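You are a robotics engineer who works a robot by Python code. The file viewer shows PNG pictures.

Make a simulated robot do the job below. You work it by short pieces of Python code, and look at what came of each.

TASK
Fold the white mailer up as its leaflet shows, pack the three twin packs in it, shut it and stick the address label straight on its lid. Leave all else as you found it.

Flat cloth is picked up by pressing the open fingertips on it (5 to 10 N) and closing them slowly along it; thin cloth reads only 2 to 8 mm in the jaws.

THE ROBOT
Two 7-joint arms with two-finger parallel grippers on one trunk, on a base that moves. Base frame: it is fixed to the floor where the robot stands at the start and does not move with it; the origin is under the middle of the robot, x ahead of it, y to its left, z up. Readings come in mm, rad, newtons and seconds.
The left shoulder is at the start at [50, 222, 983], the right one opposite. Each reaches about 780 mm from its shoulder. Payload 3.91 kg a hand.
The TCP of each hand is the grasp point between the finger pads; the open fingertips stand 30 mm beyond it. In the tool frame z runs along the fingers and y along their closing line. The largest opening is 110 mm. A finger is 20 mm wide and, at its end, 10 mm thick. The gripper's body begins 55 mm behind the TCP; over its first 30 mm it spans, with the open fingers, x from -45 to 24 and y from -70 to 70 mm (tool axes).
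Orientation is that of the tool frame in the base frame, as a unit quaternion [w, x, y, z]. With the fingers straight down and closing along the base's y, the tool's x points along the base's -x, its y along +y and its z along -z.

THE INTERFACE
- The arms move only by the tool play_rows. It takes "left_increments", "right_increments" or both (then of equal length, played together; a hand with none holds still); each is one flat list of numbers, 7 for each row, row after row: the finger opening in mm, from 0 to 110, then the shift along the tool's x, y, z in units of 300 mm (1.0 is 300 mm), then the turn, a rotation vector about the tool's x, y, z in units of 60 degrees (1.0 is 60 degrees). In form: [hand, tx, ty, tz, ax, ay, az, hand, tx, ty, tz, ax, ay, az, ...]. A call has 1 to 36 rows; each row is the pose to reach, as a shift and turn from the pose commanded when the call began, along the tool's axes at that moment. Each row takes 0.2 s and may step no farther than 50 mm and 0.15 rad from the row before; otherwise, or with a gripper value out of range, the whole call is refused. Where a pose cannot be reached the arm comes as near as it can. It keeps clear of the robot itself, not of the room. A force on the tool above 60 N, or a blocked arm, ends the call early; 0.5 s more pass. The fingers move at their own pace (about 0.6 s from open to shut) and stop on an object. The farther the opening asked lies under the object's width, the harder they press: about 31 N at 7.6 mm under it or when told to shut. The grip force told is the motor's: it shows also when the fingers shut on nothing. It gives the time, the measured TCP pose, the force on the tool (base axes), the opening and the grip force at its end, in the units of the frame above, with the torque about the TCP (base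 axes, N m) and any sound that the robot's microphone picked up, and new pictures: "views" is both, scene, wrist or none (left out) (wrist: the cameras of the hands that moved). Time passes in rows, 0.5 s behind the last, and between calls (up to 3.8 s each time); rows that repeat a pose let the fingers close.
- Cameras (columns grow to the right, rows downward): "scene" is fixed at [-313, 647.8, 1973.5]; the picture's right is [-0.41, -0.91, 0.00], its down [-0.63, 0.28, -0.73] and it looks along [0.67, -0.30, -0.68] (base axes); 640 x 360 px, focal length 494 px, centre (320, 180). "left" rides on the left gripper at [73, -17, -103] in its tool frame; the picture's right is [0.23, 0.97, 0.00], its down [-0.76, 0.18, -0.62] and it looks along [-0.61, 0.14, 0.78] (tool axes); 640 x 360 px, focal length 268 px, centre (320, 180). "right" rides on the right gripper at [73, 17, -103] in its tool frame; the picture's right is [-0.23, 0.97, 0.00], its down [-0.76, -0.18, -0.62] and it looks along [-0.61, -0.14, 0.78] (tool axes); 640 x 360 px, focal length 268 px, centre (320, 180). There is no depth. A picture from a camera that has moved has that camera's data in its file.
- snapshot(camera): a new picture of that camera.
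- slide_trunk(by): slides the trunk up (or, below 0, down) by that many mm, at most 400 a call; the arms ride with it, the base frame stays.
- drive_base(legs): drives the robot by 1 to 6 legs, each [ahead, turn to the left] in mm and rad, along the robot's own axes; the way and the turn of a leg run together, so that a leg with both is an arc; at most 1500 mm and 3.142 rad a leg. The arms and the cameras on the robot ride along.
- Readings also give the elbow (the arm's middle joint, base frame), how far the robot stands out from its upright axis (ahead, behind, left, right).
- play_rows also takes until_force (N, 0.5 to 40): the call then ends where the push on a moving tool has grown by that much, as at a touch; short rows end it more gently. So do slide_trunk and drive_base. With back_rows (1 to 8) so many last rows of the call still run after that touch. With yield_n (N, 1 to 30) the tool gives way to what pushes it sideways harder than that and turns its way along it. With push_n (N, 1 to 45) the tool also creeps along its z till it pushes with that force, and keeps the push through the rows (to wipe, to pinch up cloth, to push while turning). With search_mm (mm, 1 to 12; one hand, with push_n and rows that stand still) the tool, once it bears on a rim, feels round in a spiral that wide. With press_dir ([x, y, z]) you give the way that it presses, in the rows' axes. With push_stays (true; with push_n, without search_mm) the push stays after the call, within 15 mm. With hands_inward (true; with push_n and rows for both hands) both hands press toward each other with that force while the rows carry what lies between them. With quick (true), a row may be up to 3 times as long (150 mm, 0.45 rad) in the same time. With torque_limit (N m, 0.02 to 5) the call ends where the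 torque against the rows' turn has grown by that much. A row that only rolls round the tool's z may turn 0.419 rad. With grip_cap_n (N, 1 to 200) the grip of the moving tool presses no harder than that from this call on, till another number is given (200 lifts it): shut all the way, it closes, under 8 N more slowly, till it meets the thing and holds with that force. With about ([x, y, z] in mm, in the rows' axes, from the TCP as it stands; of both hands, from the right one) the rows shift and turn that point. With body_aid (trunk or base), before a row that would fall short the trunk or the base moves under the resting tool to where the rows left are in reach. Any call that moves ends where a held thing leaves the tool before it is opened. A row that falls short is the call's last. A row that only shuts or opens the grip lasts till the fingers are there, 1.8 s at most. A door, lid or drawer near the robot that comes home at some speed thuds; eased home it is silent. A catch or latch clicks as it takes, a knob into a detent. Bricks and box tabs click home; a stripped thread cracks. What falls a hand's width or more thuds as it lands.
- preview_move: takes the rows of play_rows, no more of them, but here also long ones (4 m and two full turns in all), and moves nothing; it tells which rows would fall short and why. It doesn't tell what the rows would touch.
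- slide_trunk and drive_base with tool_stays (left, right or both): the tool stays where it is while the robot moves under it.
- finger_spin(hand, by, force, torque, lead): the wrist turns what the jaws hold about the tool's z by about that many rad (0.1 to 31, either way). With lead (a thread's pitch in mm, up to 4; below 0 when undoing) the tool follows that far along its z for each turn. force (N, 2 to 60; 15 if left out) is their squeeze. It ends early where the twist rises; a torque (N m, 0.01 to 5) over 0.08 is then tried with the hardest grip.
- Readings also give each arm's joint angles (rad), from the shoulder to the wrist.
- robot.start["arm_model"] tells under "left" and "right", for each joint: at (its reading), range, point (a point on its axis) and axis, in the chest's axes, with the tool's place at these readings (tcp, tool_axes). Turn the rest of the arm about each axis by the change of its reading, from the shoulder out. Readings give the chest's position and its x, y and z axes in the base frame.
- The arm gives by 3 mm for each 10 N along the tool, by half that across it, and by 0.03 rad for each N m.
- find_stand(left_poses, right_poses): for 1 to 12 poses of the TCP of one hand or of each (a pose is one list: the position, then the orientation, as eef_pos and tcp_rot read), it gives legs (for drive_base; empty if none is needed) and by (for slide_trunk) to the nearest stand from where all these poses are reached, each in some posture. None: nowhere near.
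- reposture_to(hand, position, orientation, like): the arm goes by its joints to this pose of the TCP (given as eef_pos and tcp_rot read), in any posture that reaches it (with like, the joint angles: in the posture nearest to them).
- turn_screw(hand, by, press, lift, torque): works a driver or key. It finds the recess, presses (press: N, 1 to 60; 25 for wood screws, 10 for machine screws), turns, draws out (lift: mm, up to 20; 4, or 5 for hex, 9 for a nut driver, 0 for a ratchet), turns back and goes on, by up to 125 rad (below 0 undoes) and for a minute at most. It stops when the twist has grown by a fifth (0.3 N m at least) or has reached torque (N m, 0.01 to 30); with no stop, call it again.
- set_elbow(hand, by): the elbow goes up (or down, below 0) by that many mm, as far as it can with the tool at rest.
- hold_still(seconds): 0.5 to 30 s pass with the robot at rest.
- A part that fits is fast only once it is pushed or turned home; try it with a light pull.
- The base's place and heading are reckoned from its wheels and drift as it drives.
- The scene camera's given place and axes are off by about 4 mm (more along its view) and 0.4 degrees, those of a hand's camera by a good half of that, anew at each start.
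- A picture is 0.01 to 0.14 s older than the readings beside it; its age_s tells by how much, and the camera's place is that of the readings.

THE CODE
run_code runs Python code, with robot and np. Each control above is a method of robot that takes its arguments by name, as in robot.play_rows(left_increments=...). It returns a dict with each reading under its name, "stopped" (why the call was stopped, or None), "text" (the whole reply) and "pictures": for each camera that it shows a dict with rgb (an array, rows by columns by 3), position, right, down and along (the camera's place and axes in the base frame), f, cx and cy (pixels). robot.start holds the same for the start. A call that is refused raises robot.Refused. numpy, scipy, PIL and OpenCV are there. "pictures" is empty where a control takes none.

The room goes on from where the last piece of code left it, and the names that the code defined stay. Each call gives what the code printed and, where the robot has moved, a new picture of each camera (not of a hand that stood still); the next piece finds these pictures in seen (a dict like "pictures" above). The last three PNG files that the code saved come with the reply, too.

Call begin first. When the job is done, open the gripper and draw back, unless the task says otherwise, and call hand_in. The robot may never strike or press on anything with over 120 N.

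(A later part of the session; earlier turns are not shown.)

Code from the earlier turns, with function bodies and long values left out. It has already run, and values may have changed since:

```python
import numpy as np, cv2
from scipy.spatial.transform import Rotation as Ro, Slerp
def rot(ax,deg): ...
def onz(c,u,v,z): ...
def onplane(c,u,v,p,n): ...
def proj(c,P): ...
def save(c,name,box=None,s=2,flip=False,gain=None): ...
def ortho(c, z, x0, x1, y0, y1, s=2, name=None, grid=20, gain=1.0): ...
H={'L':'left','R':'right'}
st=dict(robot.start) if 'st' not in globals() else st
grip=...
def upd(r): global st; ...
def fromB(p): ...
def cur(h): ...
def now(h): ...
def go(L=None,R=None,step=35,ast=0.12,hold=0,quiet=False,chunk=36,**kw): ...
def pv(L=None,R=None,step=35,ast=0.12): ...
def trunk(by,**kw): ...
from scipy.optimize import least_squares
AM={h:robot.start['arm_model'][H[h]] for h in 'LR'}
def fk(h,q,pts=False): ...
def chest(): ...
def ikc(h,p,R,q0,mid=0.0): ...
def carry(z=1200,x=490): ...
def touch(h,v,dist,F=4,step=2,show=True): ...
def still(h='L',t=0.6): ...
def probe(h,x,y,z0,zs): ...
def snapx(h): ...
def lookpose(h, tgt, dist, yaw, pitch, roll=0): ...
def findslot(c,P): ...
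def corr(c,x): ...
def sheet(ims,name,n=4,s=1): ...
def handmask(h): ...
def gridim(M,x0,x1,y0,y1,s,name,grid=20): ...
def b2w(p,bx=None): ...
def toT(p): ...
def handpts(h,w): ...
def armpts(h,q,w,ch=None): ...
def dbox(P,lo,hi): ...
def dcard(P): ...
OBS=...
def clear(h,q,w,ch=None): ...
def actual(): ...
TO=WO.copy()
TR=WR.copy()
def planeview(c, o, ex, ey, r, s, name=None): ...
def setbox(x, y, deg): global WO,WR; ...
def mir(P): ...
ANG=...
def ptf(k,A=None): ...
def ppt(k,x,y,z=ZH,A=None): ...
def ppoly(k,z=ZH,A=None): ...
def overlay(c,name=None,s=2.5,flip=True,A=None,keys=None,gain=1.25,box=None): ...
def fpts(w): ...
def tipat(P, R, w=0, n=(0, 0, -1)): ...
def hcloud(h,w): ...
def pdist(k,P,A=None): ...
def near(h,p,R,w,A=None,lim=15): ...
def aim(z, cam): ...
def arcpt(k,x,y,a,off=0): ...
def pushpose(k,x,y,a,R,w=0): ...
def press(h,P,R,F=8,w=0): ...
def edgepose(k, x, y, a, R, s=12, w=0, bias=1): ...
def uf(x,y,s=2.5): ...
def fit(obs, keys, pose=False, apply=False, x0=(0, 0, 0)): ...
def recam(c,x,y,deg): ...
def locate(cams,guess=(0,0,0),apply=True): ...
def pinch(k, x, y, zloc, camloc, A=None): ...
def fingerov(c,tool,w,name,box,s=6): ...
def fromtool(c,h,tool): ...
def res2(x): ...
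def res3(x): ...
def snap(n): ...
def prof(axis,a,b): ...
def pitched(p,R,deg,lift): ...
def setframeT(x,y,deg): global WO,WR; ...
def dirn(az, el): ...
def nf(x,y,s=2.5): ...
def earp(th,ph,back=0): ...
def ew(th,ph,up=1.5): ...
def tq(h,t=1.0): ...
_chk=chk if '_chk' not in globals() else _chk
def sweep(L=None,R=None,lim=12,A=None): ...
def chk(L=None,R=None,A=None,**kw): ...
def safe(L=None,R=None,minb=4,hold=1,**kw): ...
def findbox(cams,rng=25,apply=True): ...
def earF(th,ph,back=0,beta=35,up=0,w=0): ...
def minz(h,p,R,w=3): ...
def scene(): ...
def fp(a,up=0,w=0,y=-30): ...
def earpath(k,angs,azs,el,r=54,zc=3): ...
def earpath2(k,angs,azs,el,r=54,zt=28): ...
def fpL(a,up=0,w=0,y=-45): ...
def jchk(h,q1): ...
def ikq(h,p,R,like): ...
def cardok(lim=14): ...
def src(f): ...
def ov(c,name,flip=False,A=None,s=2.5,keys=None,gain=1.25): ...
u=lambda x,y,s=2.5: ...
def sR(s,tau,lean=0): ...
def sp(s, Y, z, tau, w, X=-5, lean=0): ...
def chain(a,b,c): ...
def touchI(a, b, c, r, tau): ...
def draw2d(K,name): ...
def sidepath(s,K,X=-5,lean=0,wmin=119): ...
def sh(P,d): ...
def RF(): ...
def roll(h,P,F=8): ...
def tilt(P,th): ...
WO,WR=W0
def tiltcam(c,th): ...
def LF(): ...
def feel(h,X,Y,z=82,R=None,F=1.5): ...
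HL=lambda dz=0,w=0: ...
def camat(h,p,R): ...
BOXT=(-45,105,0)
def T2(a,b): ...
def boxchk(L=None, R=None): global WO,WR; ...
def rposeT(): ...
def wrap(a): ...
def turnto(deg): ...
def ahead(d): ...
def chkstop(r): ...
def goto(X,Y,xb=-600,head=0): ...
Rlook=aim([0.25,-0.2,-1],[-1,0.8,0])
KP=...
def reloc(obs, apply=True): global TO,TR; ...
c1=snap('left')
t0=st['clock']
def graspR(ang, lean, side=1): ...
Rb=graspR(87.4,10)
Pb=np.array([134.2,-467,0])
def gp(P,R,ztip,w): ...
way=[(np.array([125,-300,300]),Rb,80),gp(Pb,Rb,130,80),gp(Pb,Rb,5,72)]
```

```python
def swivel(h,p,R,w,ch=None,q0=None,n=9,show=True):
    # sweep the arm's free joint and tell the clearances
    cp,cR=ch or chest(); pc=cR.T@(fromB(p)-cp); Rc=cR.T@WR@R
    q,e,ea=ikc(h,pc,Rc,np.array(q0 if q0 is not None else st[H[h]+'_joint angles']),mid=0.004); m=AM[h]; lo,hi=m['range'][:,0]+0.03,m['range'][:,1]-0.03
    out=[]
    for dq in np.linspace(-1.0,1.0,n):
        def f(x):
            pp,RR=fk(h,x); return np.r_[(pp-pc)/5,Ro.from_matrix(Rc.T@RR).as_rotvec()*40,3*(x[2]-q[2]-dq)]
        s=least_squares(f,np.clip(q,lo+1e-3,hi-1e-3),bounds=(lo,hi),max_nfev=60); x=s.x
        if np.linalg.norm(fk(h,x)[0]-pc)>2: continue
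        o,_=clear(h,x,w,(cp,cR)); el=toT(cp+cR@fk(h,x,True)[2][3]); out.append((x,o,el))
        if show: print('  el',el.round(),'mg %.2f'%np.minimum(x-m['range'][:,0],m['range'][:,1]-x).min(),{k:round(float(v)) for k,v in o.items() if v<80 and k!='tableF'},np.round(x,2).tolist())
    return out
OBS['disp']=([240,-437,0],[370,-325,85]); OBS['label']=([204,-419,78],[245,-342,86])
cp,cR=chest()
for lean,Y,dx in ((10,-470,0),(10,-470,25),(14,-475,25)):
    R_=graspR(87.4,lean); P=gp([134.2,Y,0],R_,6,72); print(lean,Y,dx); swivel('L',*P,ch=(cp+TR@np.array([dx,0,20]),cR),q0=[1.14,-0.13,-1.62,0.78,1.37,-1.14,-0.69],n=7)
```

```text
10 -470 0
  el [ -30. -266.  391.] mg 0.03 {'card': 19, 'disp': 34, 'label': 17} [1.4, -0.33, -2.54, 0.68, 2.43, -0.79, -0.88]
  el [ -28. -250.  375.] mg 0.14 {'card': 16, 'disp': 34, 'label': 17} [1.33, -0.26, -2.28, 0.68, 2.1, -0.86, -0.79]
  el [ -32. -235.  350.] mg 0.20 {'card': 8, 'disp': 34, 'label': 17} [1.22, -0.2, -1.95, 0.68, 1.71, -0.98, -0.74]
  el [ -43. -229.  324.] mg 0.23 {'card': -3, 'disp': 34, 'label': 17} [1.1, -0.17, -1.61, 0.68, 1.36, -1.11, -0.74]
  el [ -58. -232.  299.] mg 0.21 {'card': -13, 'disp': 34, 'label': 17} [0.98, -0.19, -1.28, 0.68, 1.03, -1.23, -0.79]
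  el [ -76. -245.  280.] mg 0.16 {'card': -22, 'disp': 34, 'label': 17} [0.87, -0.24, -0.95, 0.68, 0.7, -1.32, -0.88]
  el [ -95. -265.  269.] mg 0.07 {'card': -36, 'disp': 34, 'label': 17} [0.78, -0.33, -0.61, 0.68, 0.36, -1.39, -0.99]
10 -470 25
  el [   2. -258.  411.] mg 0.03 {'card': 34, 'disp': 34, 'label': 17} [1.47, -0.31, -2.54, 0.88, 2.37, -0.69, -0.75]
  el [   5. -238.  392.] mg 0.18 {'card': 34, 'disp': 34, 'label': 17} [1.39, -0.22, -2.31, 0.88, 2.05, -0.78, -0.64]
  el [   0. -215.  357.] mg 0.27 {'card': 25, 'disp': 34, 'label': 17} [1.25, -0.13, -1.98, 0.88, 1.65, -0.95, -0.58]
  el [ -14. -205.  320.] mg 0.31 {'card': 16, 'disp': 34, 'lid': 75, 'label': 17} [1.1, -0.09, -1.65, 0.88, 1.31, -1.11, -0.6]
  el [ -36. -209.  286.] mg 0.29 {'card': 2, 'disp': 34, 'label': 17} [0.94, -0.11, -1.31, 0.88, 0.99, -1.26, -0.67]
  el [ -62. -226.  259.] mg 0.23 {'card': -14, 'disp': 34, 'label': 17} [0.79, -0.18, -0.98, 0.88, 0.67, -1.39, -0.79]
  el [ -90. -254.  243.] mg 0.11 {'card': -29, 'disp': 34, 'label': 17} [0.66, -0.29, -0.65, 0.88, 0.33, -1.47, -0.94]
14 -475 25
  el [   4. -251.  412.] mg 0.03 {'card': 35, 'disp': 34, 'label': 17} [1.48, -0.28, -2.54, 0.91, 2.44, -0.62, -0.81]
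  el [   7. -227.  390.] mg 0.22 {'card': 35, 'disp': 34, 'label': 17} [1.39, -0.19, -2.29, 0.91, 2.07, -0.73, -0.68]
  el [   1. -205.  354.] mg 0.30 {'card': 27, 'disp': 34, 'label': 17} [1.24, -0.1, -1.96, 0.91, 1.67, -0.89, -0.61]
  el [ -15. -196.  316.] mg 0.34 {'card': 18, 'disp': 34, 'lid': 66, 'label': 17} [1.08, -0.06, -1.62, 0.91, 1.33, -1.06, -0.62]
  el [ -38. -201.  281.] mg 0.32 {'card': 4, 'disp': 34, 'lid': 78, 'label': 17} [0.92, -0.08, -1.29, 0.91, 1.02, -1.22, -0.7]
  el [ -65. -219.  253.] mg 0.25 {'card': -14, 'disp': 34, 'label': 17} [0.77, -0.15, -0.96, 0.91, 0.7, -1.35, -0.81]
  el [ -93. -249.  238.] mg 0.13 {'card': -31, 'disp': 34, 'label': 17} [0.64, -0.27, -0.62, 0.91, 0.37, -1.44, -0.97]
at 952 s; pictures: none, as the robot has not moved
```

```python
for lean,Y,X in ((35,-440,121),(45,-435,121)):
    R_=graspR(87.4,lean); P=gp([X,Y,0],R_,4,90); print(lean,Y,P[0],minz('L',*P)); swivel('L',*P,q0=[1.14,-0.13,-1.62,0.78,1.37,-1.14,-0.69],n=7)
```

```text
35 -440 [ 121.6 -427.7   34.3] 4.0
  el [  -6. -157.  389.] mg 0.03 {'card': 20, 'table': 50, 'disp': 46, 'lid': 61, 'label': 10} [1.46, 0.05, -2.4, 1.11, 2.83, -0.44, -1.43]
  el [ -15. -127.  353.] mg 0.48 {'card': 20, 'table': 50, 'disp': 46, 'lid': 20, 'label': 10} [1.32, 0.16, -2.08, 1.11, 2.25, -0.55, -1.1]
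  el [ -33. -111.  311.] mg 0.62 {'card': 20, 'table': 50, 'disp': 46, 'lid': 3, 'label': 10} [1.15, 0.22, -1.75, 1.11, 1.83, -0.71, -0.96]
  el [ -56. -110.  270.] mg 0.63 {'card': 20, 'table': 50, 'disp': 46, 'lid': 22, 'label': 10} [0.96, 0.22, -1.42, 1.11, 1.52, -0.9, -0.93]
  el [ -83. -125.  234.] mg 0.57 {'card': 20, 'table': 50, 'disp': 46, 'lid': 52, 'label': 10} [0.79, 0.17, -1.08, 1.11, 1.25, -1.08, -0.97]
  el [-111. -156.  205.] mg 0.45 {'card': 20, 'table': 50, 'disp': 46, 'label': 10} [0.64, 0.05, -0.75, 1.11, 0.98, -1.26, -1.07]
  el [-137. -200.  190.] mg 0.28 {'card': 11, 'table': 50, 'disp': 46, 'label': 10} [0.53, -0.12, -0.42, 1.11, 0.68, -1.41, -1.21]
45 -435 [ 121.6 -420.8   32.3] 4.0
  el [ -17. -118.  351.] mg 0.03 {'card': 18, 'table': 25, 'disp': 45, 'lid': 14, 'label': 9} [1.32, 0.19, -2.19, 1.09, 2.83, -0.49, -1.64]
  el [ -28. -103.  326.] mg 0.42 {'card': 18, 'table': 25, 'disp': 45, 'lid': -1, 'label': 9} [1.21, 0.25, -1.97, 1.09, 2.44, -0.55, -1.42]
  el [-49. -93. 288.] mg 0.69 {'card': 18, 'table': 25, 'disp': 45, 'lid': 9, 'label': 9} [1.04, 0.28, -1.63, 1.09, 2.01, -0.69, -1.24]
  el [-73. -97. 251.] mg 0.67 {'card': 18, 'table': 25, 'disp': 45, 'lid': 33, 'label': 9} [0.87, 0.27, -1.3, 1.09, 1.68, -0.86, -1.17]
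  el [ -99. -116.  219.] mg 0.59 {'card': 18, 'table': 25, 'disp': 45, 'lid': 64, 'label': 9} [0.71, 0.19, -0.97, 1.09, 1.39, -1.04, -1.18]
  el [-125. -150.  194.] mg 0.46 {'card': 18, 'table': 25, 'disp': 45, 'label': 9} [0.57, 0.06, -0.63, 1.09, 1.11, -1.22, -1.24]
  el [-146. -196.  184.] mg 0.29 {'card': 18, 'table': 25, 'disp': 45, 'label': 9} [0.49, -0.11, -0.3, 1.09, 0.81, -1.38, -1.37]
at 952 s; pictures: none, as the robot has not moved
```

```python
OBS['lid']=([22,0,0],[55,210,300]); OBS['wings']=([22,-70,78],[55,280,218])
def okay(h,lim=12):
    o,_=clear(h,st[H[h]+'_joint angles'],grip[h]); o={k:round(float(v)) for k,v in o.items() if v<70 and k!='tableF'}
    print('  clear',o,'el',toT(st[H[h]+'_elbow']).round())
    if o and min(o.values())<lim: raise RuntimeError('near')
Rb=graspR(87.4,35); G=gp([120,-442,0],Rb,4,100)
back=lambda P,d,w=None:(P[0]-P[1][:,2]*d,P[1],P[2] if w is None else w)
way=[(np.array([115,-280,300]),graspR(87.4,20),100),back(G,150),back(G,70),G]
m=_chk(L=way); r=pv(L=way)
go(L=way[0],hold=0); okay('L')
go(L=way[1],hold=1); okay('L')
c1=snap('left')
go(L=way[2],step=20,hold=2); okay('L')
c2=snap('left'); save(c2,'a.png',s=2,flip=True); ortho(c2,22,60,240,-580,-360,s=4,name='b.png',gain=1.3,grid=10)
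```

```text
19 rows {'Lmg': (0.26, 0), 'Lcard': (15.0, 18), 'LtableF': (4.0, 18), 'Ltable': (50.0, 18), 'Ldisp': (47.0, 18), 'Llid': (22.0, 14), 'Llabel': (11.0, 18), 'Lwings': (34.0, 17)}
  q L [0.95, 0.22, -1.39, 1.11, 1.49, -0.91, -0.93]
19 rows: every row is in reach
 L p=[ 115.  -280.4  300.3] d=[ 0.  -0.3  0.2] e=0.004 F=[ 0.3 -0.6  0. ] w=100.1 g=0.0
  clear {'card': 65, 'lid': 42} el [-48.  -2. 379.]
 L p=[ 123.8 -344.4  157.2] d=[-0.4 -0.5  0. ] e=0.004 F=[ 0.1 -0.1 -0.6] w=100.1 g=0.0
  clear {'card': 40, 'disp': 69, 'lid': 31, 'label': 45, 'wings': 44} el [-71. -29. 294.]
 L p=[ 123.5 -391.    91.9] d=[ 0.8 -1.   0.2] e=0.004 F=[-1.1 -0.2 -0.3] w=100.1 g=0.1
  clear {'card': 26, 'disp': 52, 'lid': 50, 'label': 16, 'wings': 36} el [-69. -72. 265.]
at 957 s; pictures: scene, left, a.png, b.png
```

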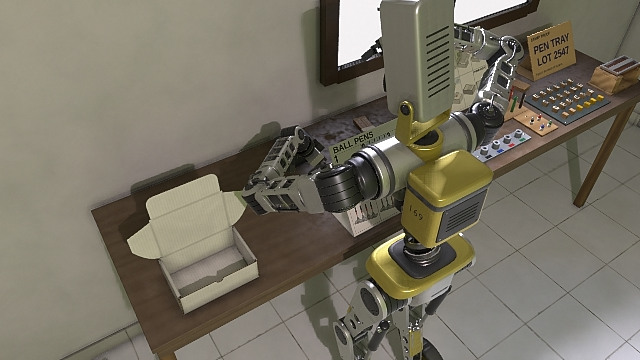

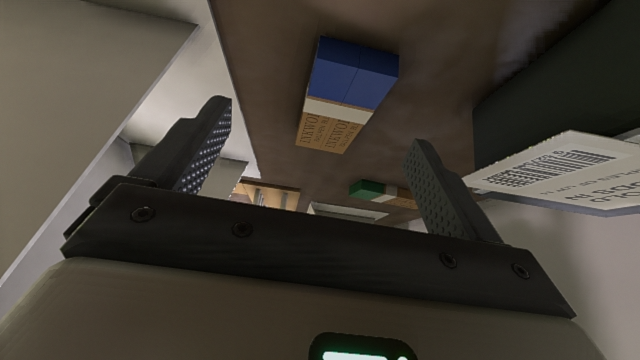

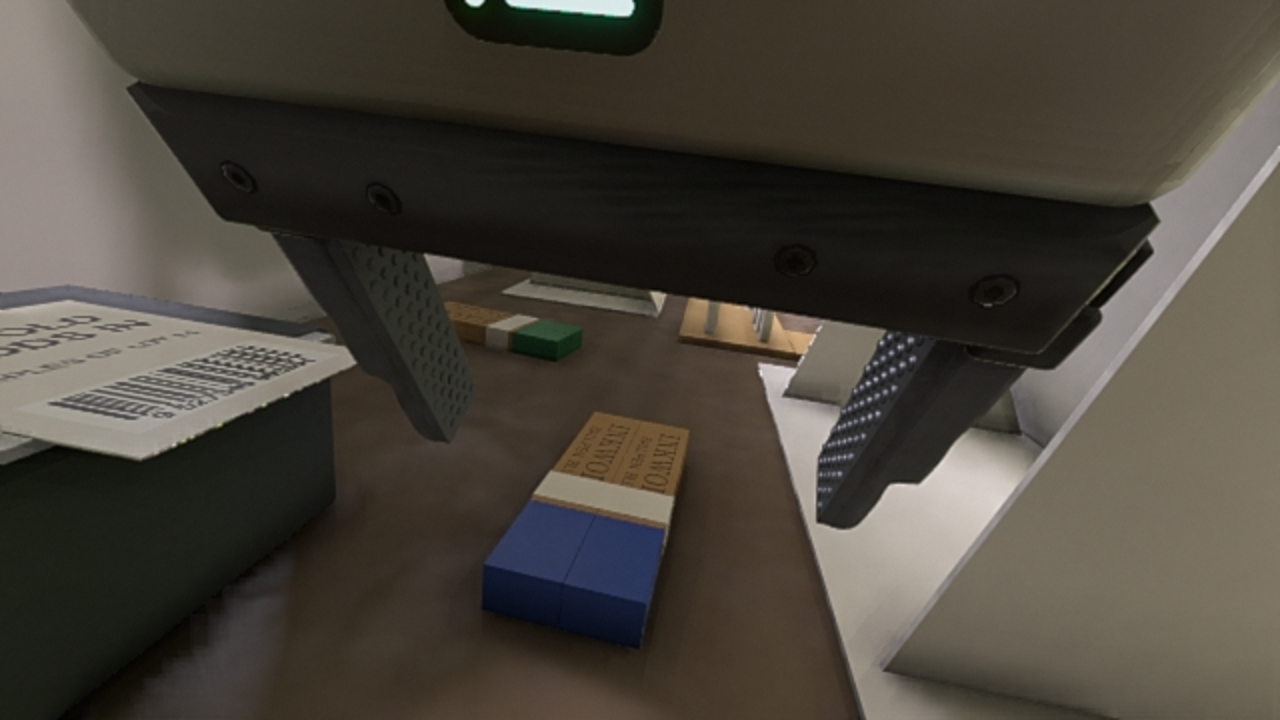

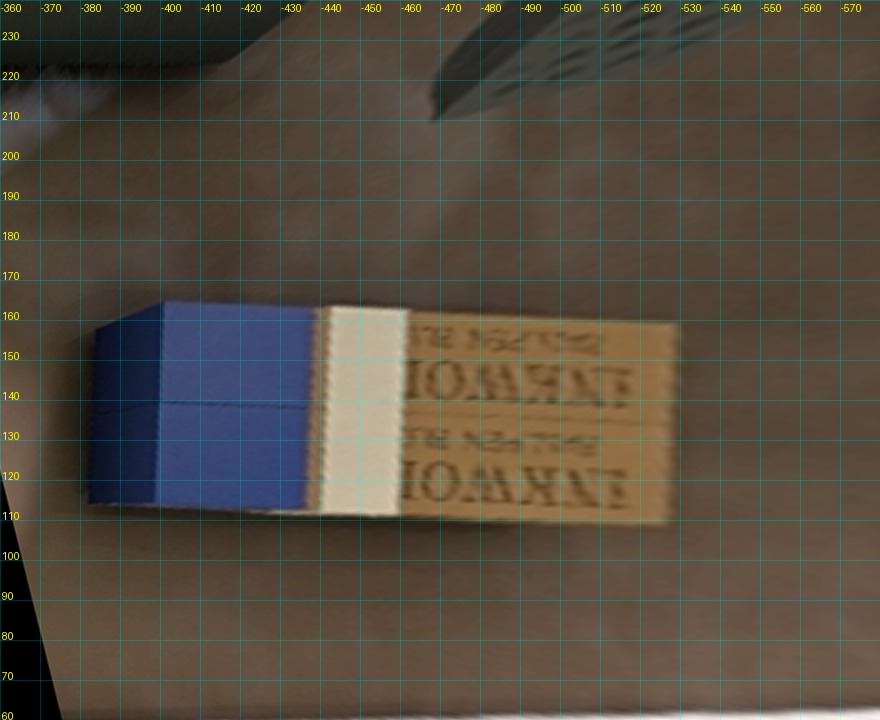

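```python
U=lambda x,y:uf(x,y,2)
print('bot',onz(c2,*U(483,608),0),onz(c2,*U(641,648),0))
b=onz(c2,*U(483,608),0); print('top h',onplane(c2,*U(484,565),b,[0,1,0]))
print('label',onz(c2,*U(143,460),82.3),onz(c2,*U(357,364),82.3),'foot',onz(c2,*U(850,670),2),'strut',onz(c2,*U(884,668),3))
G=gp([122,-445,0],Rb,3,100)
r=go(L=back(G,30),step=10,hold=1,until_force=4); okay('L',8)
r=go(L=G,step=6,hold=2,until_force=4); okay('L',5)
c2=snap('left'); save(c2,'a.png',s=2,flip=True)
```

```text
bot [ 166.5 -406.9    0. ] [ 114.  -404.7    0. ]
top h [ 166.8 -406.9   16.6]
label [ 198.  -338.1   82.3] [ 198.6 -393.4   82.3] foot [  49.2 -411.6    2. ] strut [  38.4 -414.3    3. ]
 L p=[ 123.7 -415.6   56.4] d=[ 0.3  0.5 -1. ] e=0.004 F=[ 0.8  0.3 -0.6] w=100.1 g=0.0
  clear {'card': 22, 'disp': 44, 'label': 8, 'wings': 37} el [ -72. -103.  255.]
 L p=[ 122.4 -431.3   33.3] d=[-0.1  1.5 -0. ] e=0.004 F=[ 0.4  0.7 -0.7] w=100.1 g=0.0
  clear {'card': 17, 'table': 50, 'disp': 44, 'label': 9, 'wings': 44} el [ -69. -121.  248.]
at 962 s; pictures: scene, left, a.png
```

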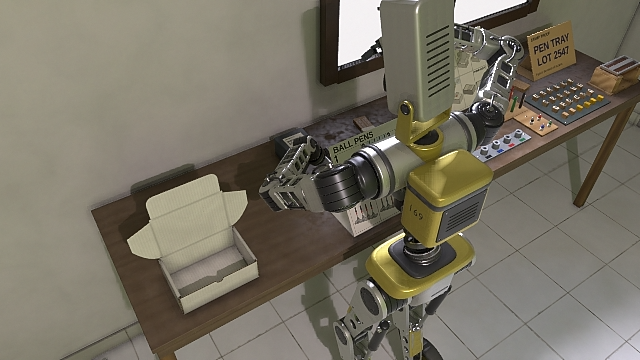

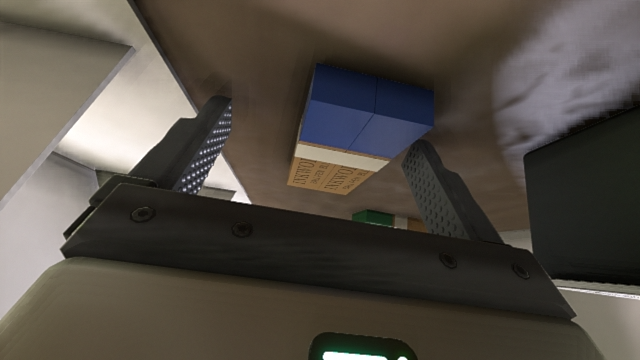

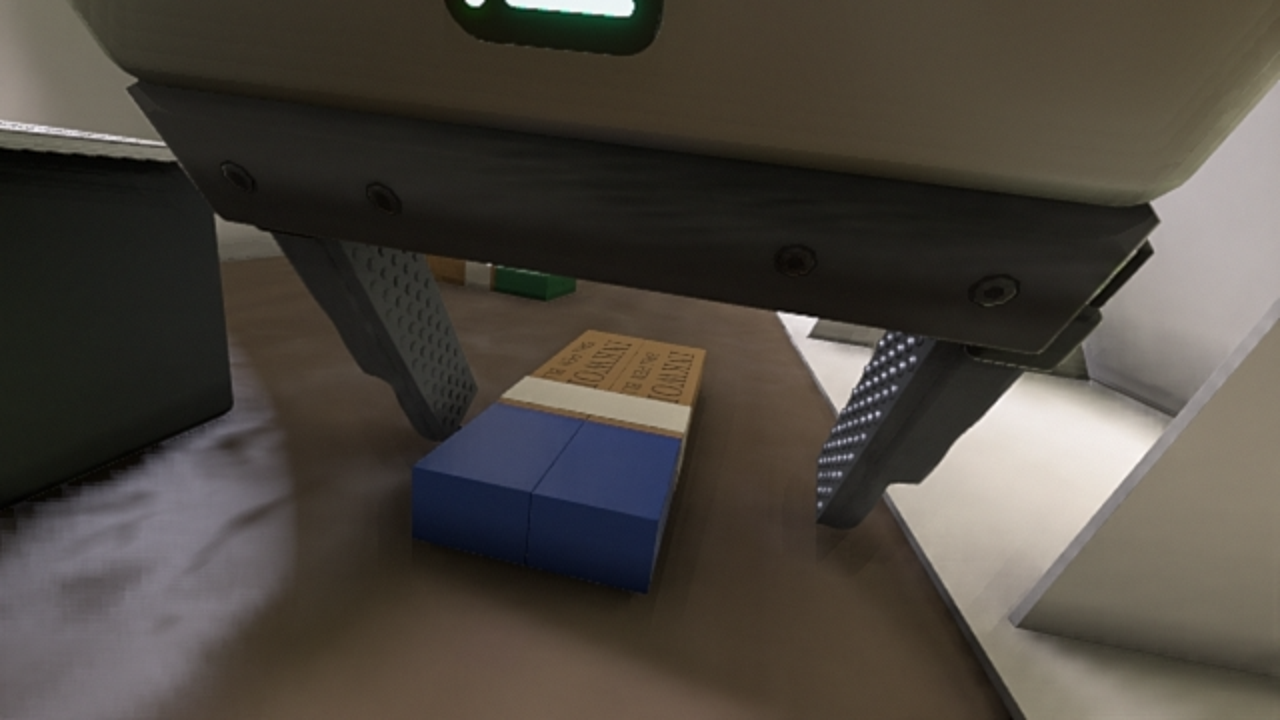

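```python
p,R=cur('L')
go(L=(p+[3,0,0],R,80),hold=1,quiet=True); go(L=(p+[6,0,0],R,62),hold=1,quiet=True)
r=go(L=(p+[6,0,0],R,46),hold=5,filt=False)
go(L=(p+[2,0,8],R,46),step=4,hold=1); okay('L',5)
c1=snap('left')
way=[(p+[2,60,10],R,46),(p+[0,125,10],R,46)]
m=_chk(L=way)
go(L=way[0],step=20,hold=1); okay('L',5)
c2=snap('left'); sheet([c1['rgb'][::-1,::-1],c2['rgb'][::-1,::-1]],'a.png',n=2,s=1)
```

```text
L p=[ 129.5 -432.9   34.2] d=[ 1.  -0.1  0.9] e=0.005 F=[ 1.1 -0.8  2.4] w=51.5 g=19.0
 L p=[ 125.1 -433.2   41.6] d=[ 0.5 -0.3  0.2] e=0.003 F=[ 0.2 -0.8  0. ] w=51.5 g=19.2
  clear {'card': 24, 'table': 56, 'disp': 43, 'label': 9, 'wings': 43} el [ -67. -122.  252.]
4 rows {'Lmg': (0.67, 0), 'Lcard': (24.0, 0), 'LtableF': (12.0, 0), 'Ltable': (58.0, 0), 'Ldisp': (43.0, 0), 'Llid': (53.0, 3), 'Llabel': (8.0, 0), 'Lwings': (1.0, 3)}
  q L [0.79, 0.5, -1.09, 1.3, 1.45, -1.1, -1.1]
 L p=[ 124.  -373.5   42.4] d=[-0.3 -0.5 -0.6] e=0.003 F=[-0.3  0.5  0.4] w=51.3 g=18.7
  clear {'card': 26, 'table': 57, 'disp': 44, 'lid': 61, 'label': 20, 'wings': 30} el [-80. -71. 248.]
at 967 s; pictures: scene, left, a.png
```

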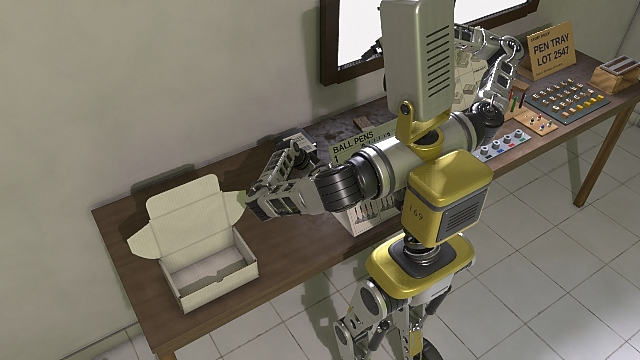

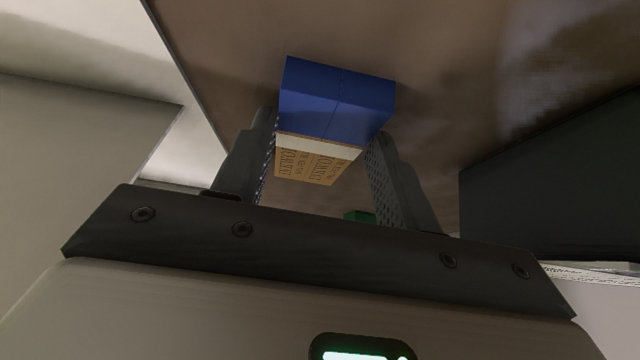

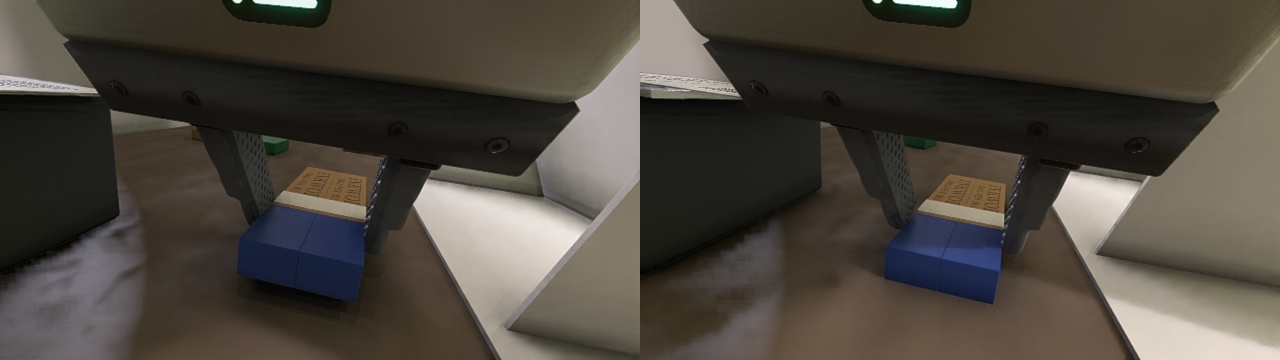

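```python
p,R=cur('L')
go(L=gp([125,-385,0],Rb,4,46),step=4,hold=1); 
way=[gp([122,-350,0],graspR(87.4,25),4,46),gp([120,-300,0],graspR(87.4,14),4,46)]
m=_chk(L=way)
go(L=way[0],step=12,ast=0.06,hold=1); okay('L',5)
go(L=way[1],step=12,ast=0.06,hold=1); okay('L',5)
p,R=cur('L'); go(L=(p,R,76),hold=3); go(L=(p+[0,-10,60],R,76),hold=2); okay('L',5)
c2=snap('left'); save(c2,'a.png',s=2,flip=True); ortho(c2,17,40,220,-440,-220,s=4,name='b.png',gain=1.3,grid=10)
```

```text
L p=[ 125.7 -372.7   42.2] d=[0.1 0.1 7.9] e=0.014 F=[-4.3  2.8 15.4] w=51.5 g=18.5
4 rows {'Lmg': (0.77, 0), 'Lcard': (22.0, 2), 'LtableF': (4.0, 3), 'Ldisp': (46.0, 0), 'Llid': (41.0, 3), 'Llabel': (21.0, 2), 'Lwings': (20.0, 3)}
  q L [0.94, 0.45, -1.31, 1.34, 1.21, -1.23, -0.8]
 L p=[ 125.3 -343.5   42.1] d=[ 2.9 -2.9  6.7] e=0.023 F=[ 0.6 -3.7 10.8] w=51.5 g=18.6
  clear {'card': 27, 'disp': 49, 'lid': 49, 'label': 27, 'wings': 26} el [-73. -62. 266.]
 L p=[ 123.1 -300.5   42.8] d=[ 2.8 -6.   7.3] e=0.023 F=[-0.3 -3.9 10.4] w=51.5 g=18.3
  clear {'card': 24, 'disp': 54, 'lid': 39, 'label': 27, 'wings': 22} el [-72. -44. 281.]
 L p=[ 123.4 -300.3   43. ] d=[ 3.2 -5.8  7.5] e=0.022 F=[ 0.5 -0.7  0.2] w=75.8 g=0.1
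 L p=[ 119.8 -304.3   94.6] d=[-0.3  0.1 -0.6] e=0.003 F=[0.  0.2 0.3] w=75.8 g=0.0
  clear {'card': 29, 'disp': 69, 'lid': 28, 'label': 41, 'wings': 43} el [-64. -40. 300.]
at 973 s; pictures: scene, left, a.png, b.png
```

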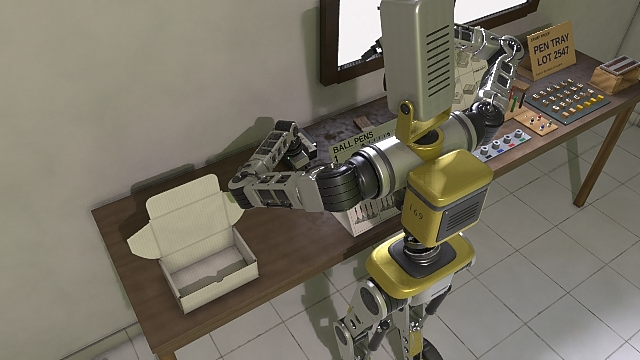

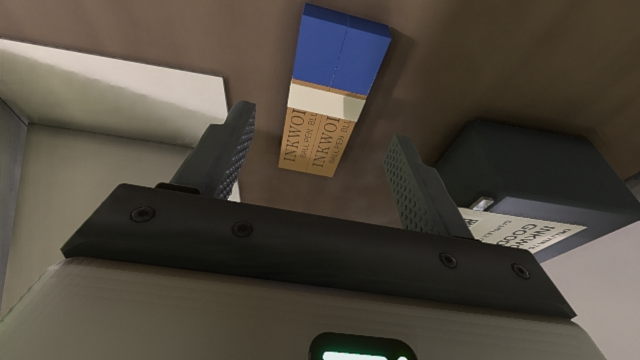

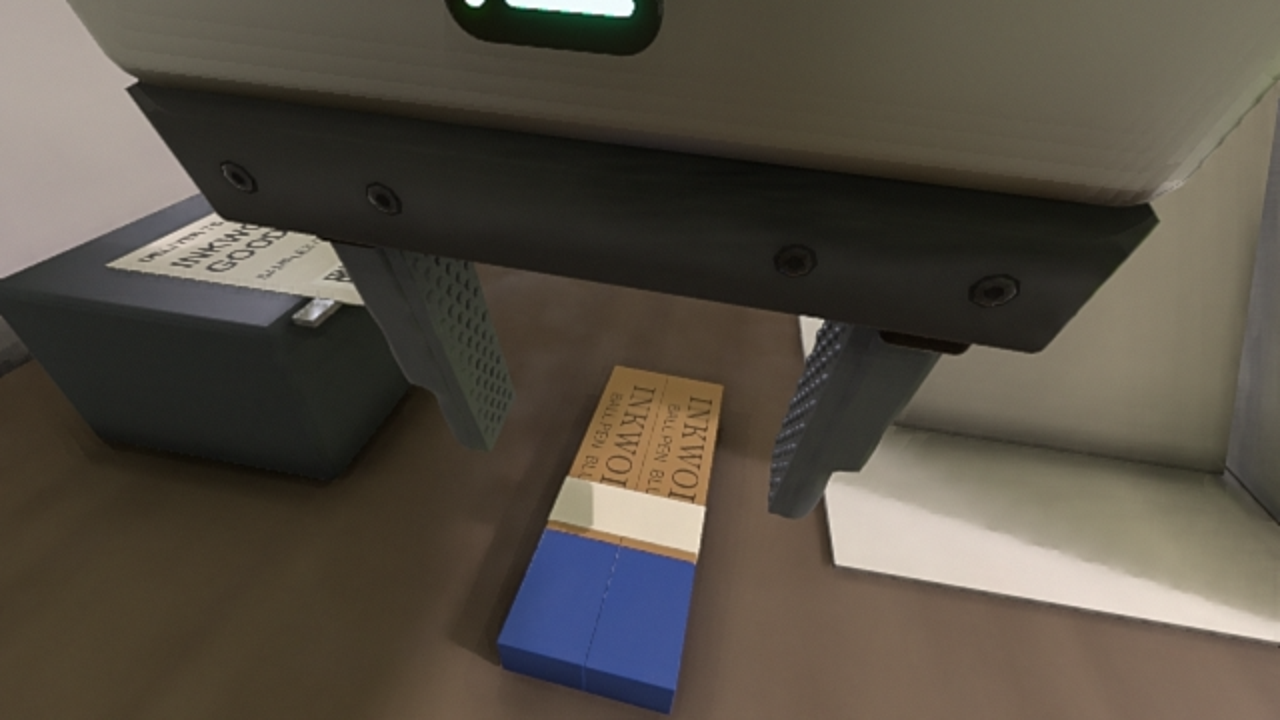

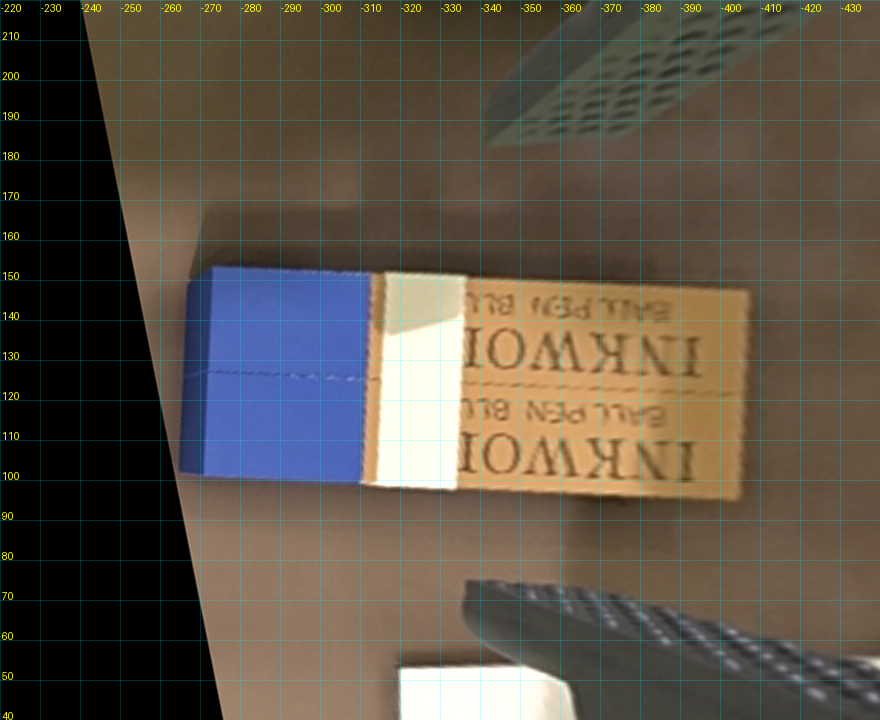

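```python
Rb=graspR(87.5,8); G=gp([124.5,-338,0],Rb,2.5,70)
m=_chk(L=[back(G,40),G])
go(L=back(G,40),step=15,hold=1); okay('L',5)
r=go(L=G,step=6,hold=2,until_force=4); okay('L',5)
p,R=cur('L'); go(L=(p,R,58),hold=1,quiet=True); r=go(L=(p,R,0),hold=5,filt=False)
def blue(c):
    a=c['rgb'].astype(int); m=(a[...,2]>a[...,0]+25)&(a[...,2]>a[...,1]+20); m[200:]=0; ys,xs=np.nonzero(m); return (len(xs),round(xs.mean(),1),round(ys.mean(),1))
import time
print('table',blue(snap('left')))
go(L=(p+[0,0,12],R,0),step=4,hold=1,filt=False); print('lifted',blue(snap('left')),st['clock'])
time.sleep(4); print('slept',blue(snap('left')))
r=upd(robot.hold_still(seconds=5)); print('held',blue(snap('left')),st['clock'],st['left_gripper_width'])
go(L=(p+[0,20,12],R,0),step=20,hold=1,filt=False); print('moved',blue(snap('left')))
go(L=(p+[0,-10,12],R,0),step=15,hold=1,filt=False); print('moved',blue(snap('left')))
```

```text
3 rows {'Lmg': (0.64, 0), 'Lcard': (24.0, 2), 'LtableF': (2.0, 2), 'Ldisp': (48.0, 2), 'Llid': (39.0, 0), 'Llabel': (14.0, 2), 'Lwings': (36.0, 2)}
  q L [1.0, 0.29, -1.39, 1.23, 1.14, -1.29, -0.69]
 L p=[ 125.1 -330.1   73.2] d=[ 0.1 -0.5 -0. ] e=0.003 F=[-0.1  0.6  0.4] w=70.1 g=0.1
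  clear {'card': 30, 'disp': 65, 'lid': 40, 'label': 31, 'wings': 40} el [-51. -78. 295.]
 L p=[ 126.3 -334.8   34.2] d=[1.2 0.2 0.4] e=0.002 F=[-0.4 -0.2  1.1] w=70.1 g=0.0
  clear {'card': 23, 'disp': 48, 'lid': 54, 'label': 15, 'wings': 35} el [-55. -89. 277.]
 L p=[ 123.4 -334.4   35.3] d=[-1.7  0.5  1.5] e=0.001 F=[ 1.2 -0.1  3. ] w=50.8 g=31.0
table (13445, np.float64(350.1), np.float64(54.6))
 L p=[ 124.2 -334.2   44.8] d=[-0.9  0.8 -1. ] e=0.001 F=[ 0.3 -1.1 -0.2] w=50.8 g=30.7
lifted (13357, np.float64(349.9), np.float64(54.4)) 979.4
slept (13412, np.float64(350.0), np.float64(54.4))
held (13429, np.float64(350.0), np.float64(54.4)) 984.4 50.8
 L p=[ 123.4 -314.4   46.7] d=[-1.7  0.6  0.9] e=0.002 F=[-0.6 -0.7 -0.5] w=50.8 g=31.3
moved (13395, np.float64(349.9), np.float64(54.3))
 L p=[ 124.8 -343.4   45.1] d=[-0.3  1.6 -0.7] e=0.001 F=[-0.3  0.1 -0.9] w=50.8 g=30.3
moved (13366, np.float64(349.9), np.float64(54.4))
at 986 s; pictures: scene, left
```

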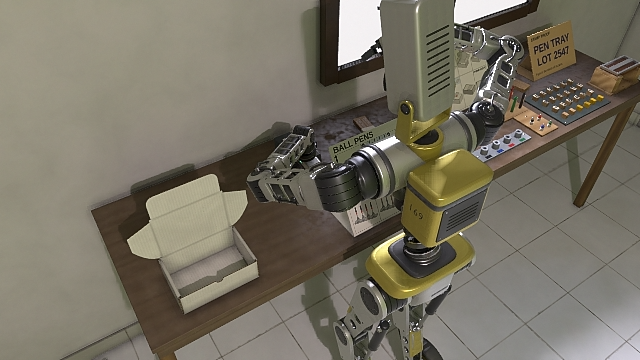

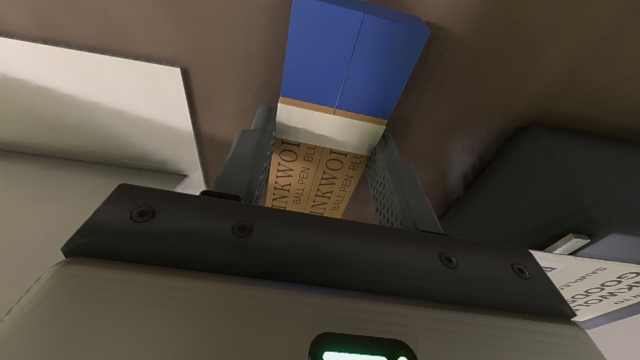

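```python
print('after pause',blue(snap('left')))
pr,Rr=cur('R'); go(R=(pr+[-10,0,5],Rr,None),hold=1,quiet=True); print('right moved',blue(snap('left')),st['left_gripper_width'],st['left_grasp_force'])
go(L=(p+[0,25,14],R,0),step=12,hold=1); print('moved',blue(snap('left')),st['chest position'])
go(L=(p+[-5,-20,14],R,0),step=20,hold=1); print('moved',blue(snap('left')),st['chest position'])
r=trunk(-10); print('trunk',blue(snap('left'))); r=trunk(10); print('trunk',blue(snap('left')))
```

```text
after pause (13394, np.float64(350.0), np.float64(54.4))
right moved (13369, np.float64(349.9), np.float64(54.4)) 50.8 30.7
 L p=[ 124.6 -309.3   49.5] d=[-0.4  0.4  1.2] e=0.001 F=[ 0.2  0.8 -0.5] w=50.8 g=30.5
moved (13395, np.float64(349.9), np.float64(54.3)) [413.2, 61.0, 1216.2]
 L p=[ 120.5 -354.5   48.4] d=[0.3 0.3 0.4] e=0.002 F=[ 0.5 -0.1 -0.6] w=50.8 g=30.8
moved (13372, np.float64(350.0), np.float64(54.3)) [413.3, 60.7, 1216.2]
 L p=[ 119.8 -354.4   38.4] d=[0. 0. 0.] e=0.000 F=[-0.4  0.2  0.8] w=50.8 g=31.0
 R p=[ 103.2 -608.1  446.5] d=[0. 0. 0.] e=0.000 F=[0.  0.1 0.5] w=110.0 g=0.0
[413.8, 59.9, 1204.0] [-447.0, 35.0]
trunk (13275, np.float64(349.5), np.float64(54.5))
 L p=[ 120.2 -355.8   46.7] d=[0. 0. 0.] e=0.000 F=[ 0.5  0.5 -0.8] w=50.8 g=30.6
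 R p=[ 103.8 -608.5  454.4] d=[0. 0. 0.] e=0.000 F=[ 0.3 -0.5  0.5] w=110.0 g=0.1
[413.5, 59.5, 1215.1] [-457.0, 25.0]
trunk (13363, np.float64(350.0), np.float64(54.3))
at 991 s; pictures: scene, right, left
```

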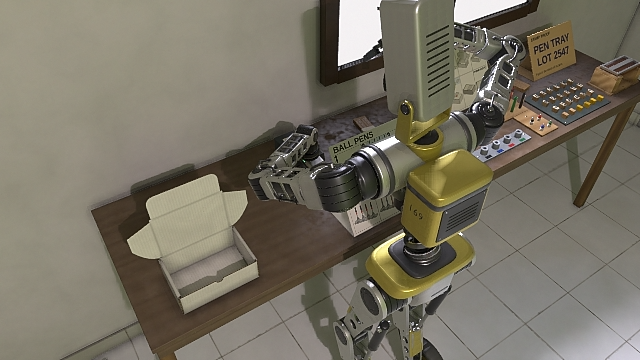

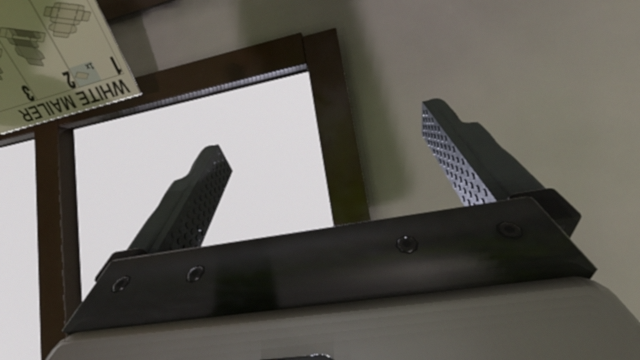

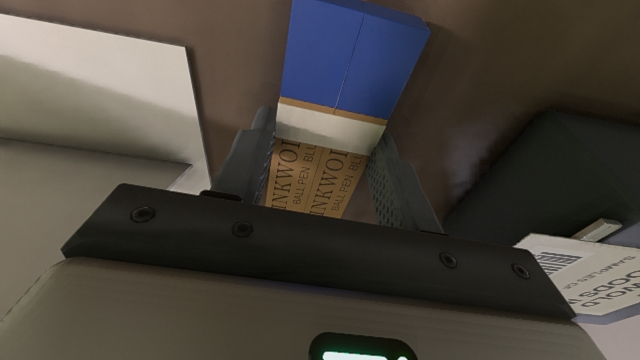

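```python
p,R=cur('L')
way=[(np.array([110,-270,55]),R,0),(np.array([30,-240,55]),R,0)]
m=_chk(L=way)
go(L=way[0],step=20,hold=1); okay('L',5); print(blue(snap('left')))
go(L=way[1],step=20,hold=1); okay('L',5); print(blue(snap('left')))
tq('L',2)
```

```text
6 rows {'Lmg': (0.68, 5), 'Lcard': (16.0, 1), 'LtableF': (18.0, 0), 'Llid': (33.0, 2), 'Llabel': (30.0, 0), 'Lwings': (28.0, 2)}
  q L [0.92, 0.75, -1.41, 1.83, 1.11, -1.3, -0.54]
 L p=[ 110.4 -268.8   55.2] d=[0.3 0.8 0.1] e=0.001 F=[-0.7 -1.  -0.5] w=50.8 g=30.8
  clear {'card': 30, 'lid': 35, 'label': 52, 'wings': 28} el [-76. -26. 294.]
(13395, np.float64(350.2), np.float64(54.2))
 L p=[  31.  -240.6   55.4] d=[ 0.7 -0.4  0.3] e=0.000 F=[ 0.1  0.5 -0.3] w=50.8 g=30.8
  clear {'card': 53, 'lid': 58, 'wings': 39} el [-119.   30.  294.]
(13475, np.float64(350.4), np.float64(54.5))
t 995.6 F [-0.6  0.3  0.2] T [-0.008, 0.011, 0.01]
at 996 s; pictures: scene, left
```

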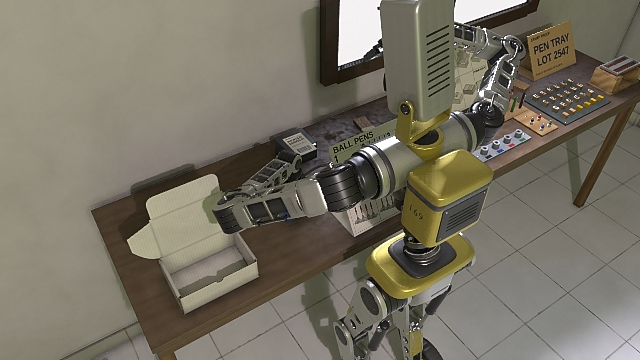

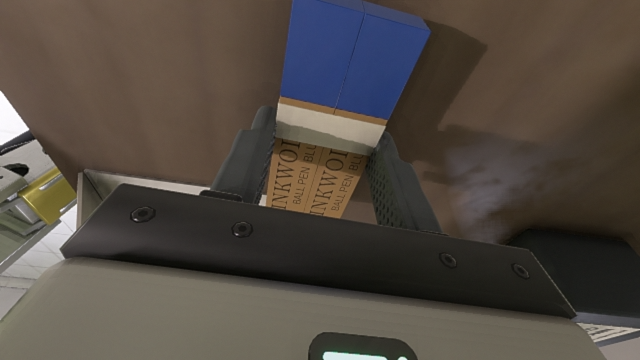

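```python
Rp=graspR(90,8)
way=[(np.array([-60,-200,170]),Rp,0),(np.array([-85,-40,165]),Rp,0),(np.array([-75,150,160]),Rp,0)]
m=_chk(L=way); boxchk(L=way); r=pv(L=way)
if 'every row' in r['text']:
    go(L=way[0],step=25); okay('L',5)
    go(L=way[1:],step=25,hold=2); okay('L',5)
print(blue(snap('left')))
setframeT(*BOXT); ANG.update(F=87,B=87)
cl=snap('left'); ov(cl,'a.png',flip=True,s=2.5)
```

```text
16 rows {'Lmg': (0.11, 5), 'LtableF': (47.0, 0), 'Llid': (27.0, 15), 'Lboxb': (47.0, 15), 'Lwings': (27.0, 15)}
  q L [0.93, 1.8, -1.36, 1.72, 1.8, -1.16, -1.71]
  box: {}
16 rows: every row is in reach
 L p=[ -62.2 -200.3  171.7] d=[-1.5 -0.2  1.2] e=0.001 F=[ 0.3  0.5 -0.9] w=50.8 g=30.8
  clear {} el [-165.   97.  350.]
 L p=[-74.1 151.3 159.4] d=[ 0.7  0.9 -0.4] e=0.002 F=[ 0.6  0.  -0.8] w=50.8 g=30.7
  clear {'lid': 25, 'boxb': 46, 'wings': 26} el [-331.  136.  472.]
(13236, np.float64(349.6), np.float64(54.6))
at 1001 s; pictures: scene, left, a.png
```

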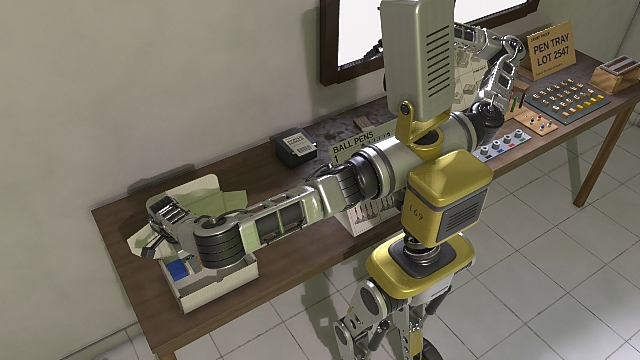

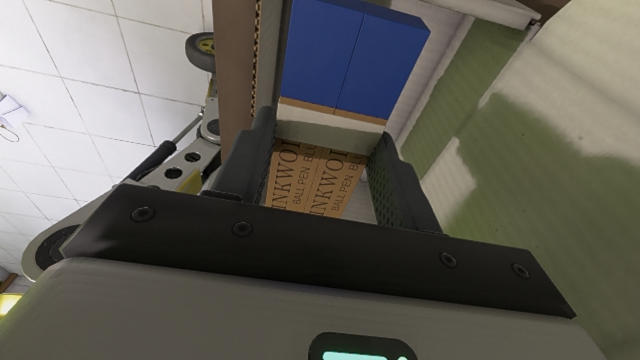

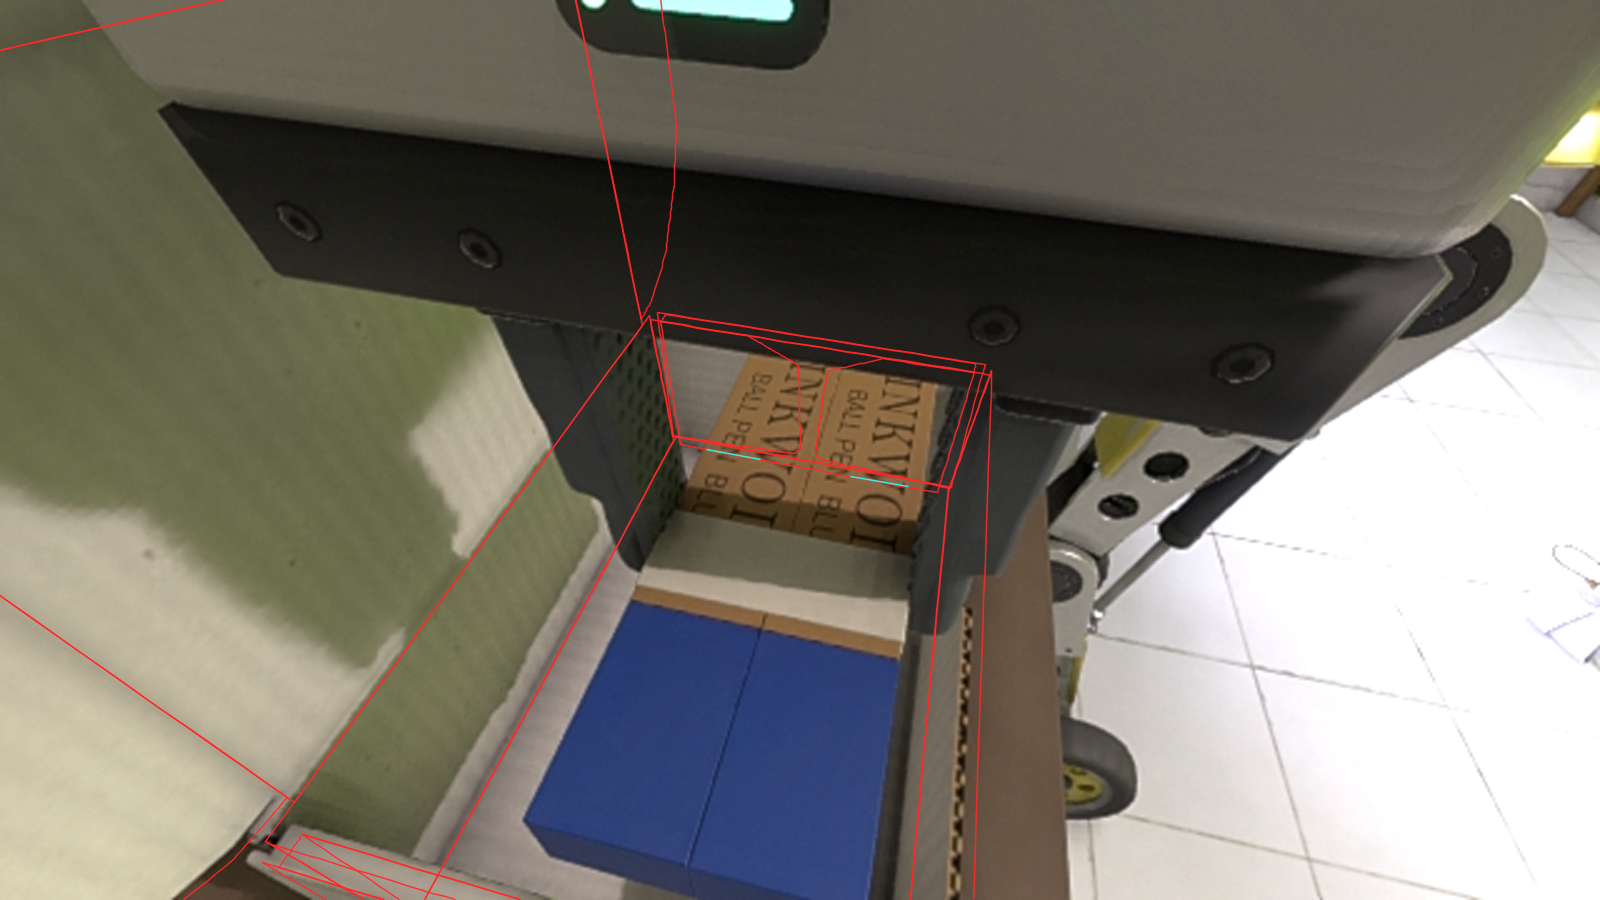

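```python
print(onz(cl,*uf(968,620),79.5),onz(cl,*uf(955,890),79.5),onz(cl,*uf(249,856),80.6),onz(cl,*uf(290,825),80.6))
actual()
setbox(5,-1,0)
Rp=graspR(90,8)
G=gp([0,0,0],Rp,2.5+3,0)
way=[(G[0]+[-4,0,110],Rp,0),G]
print(G[0]); m=chk(L=way); r=pv(L=way)
```

```text
[-73.7  15.5  79.5] [-74.   85.6  79.5] [ 78.  115.5  80.6] [ 74.1 108.1  80.6]
L {'lid': 25, 'boxb': 46, 'wings': 26} [0.857, 1.794, -1.302, 1.712, 1.82, -1.143, -1.716] elbow [-330.9  136.1  471.9]
R {} [1.85, 1.045, -1.292, 2.152, 1.269, -1.574, 1.075] elbow [-146.8 -852.6  484.3]
box in table frame [-40. 104.   0.] -0.0
[-0.   3.4 36.6]
6 rows {'Lmg': (0.74, 1), 'LtableF': (6.0, 5), 'Llid': (-8.0, 5), 'Lboxb': (-36.0, 4), 'Lwings': (-8.0, 5)}
  q L [0.71, 1.48, -1.38, 1.57, 1.67, -0.9, -1.57]
  box: {'L base:f': (2, 1.0)}
6 rows: every row is in reach
at 1001 s; pictures: scene
```

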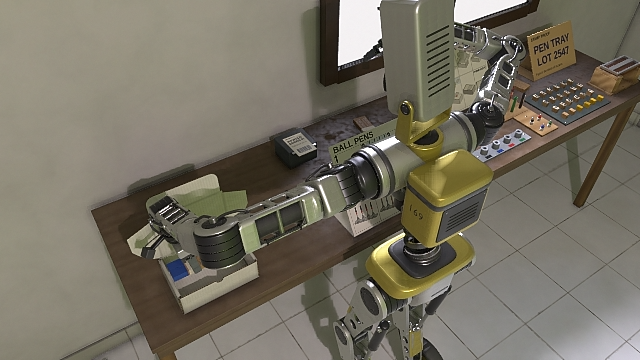

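```python
go(L=way[0],step=20,hold=1)
go(L=(G[0]+[-2,0,14],Rp,0),step=12,hold=1)
r=go(L=(G[0]+[-2,0,0],Rp,0),step=2,until_force=2.5)
p,R=cur('L'); go(L=(p,R,66),hold=3)
go(L=(p+[-3,0,35],R,66),step=12,hold=1)
cl=snap('left'); ov(cl,'a.png',flip=True,s=2); ortho(cl,20,-90,90,-110,110,s=4,name='b.png',gain=1.3,grid=10)
```

```text
L p=[ -3.    4.6 145.9] d=[ 0.7  0.8 -0.5] e=0.005 F=[ 0.2 -0.4 -0.3] w=50.8 g=31.6
 L p=[-2.9  5.6 51. ] d=[-0.6  1.5  0.3] e=0.003 F=[ 0.1 -0.   0.3] w=50.8 g=31.3
STOP stopped in row 8 (left hand): the force on the tool changed by as much as was asked; the commanded pose now li
 L p=[-1.6  3.4 38.3] d=[0. 0. 0.] e=0.000 F=[0.5 0.4 0.3] w=50.8 g=31.5
 L p=[-1.7  3.4 38.3] d=[-0.1  0.   0. ] e=0.000 F=[ 0.1 -0.7  0.8] w=65.8 g=0.0
 L p=[-3.7  3.3 73.7] d=[ 0.7 -0.1  0.3] e=0.000 F=[-0.1  0.2  0.8] w=65.8 g=0.1
at 1009 s; pictures: scene, left, a.png, b.png
```

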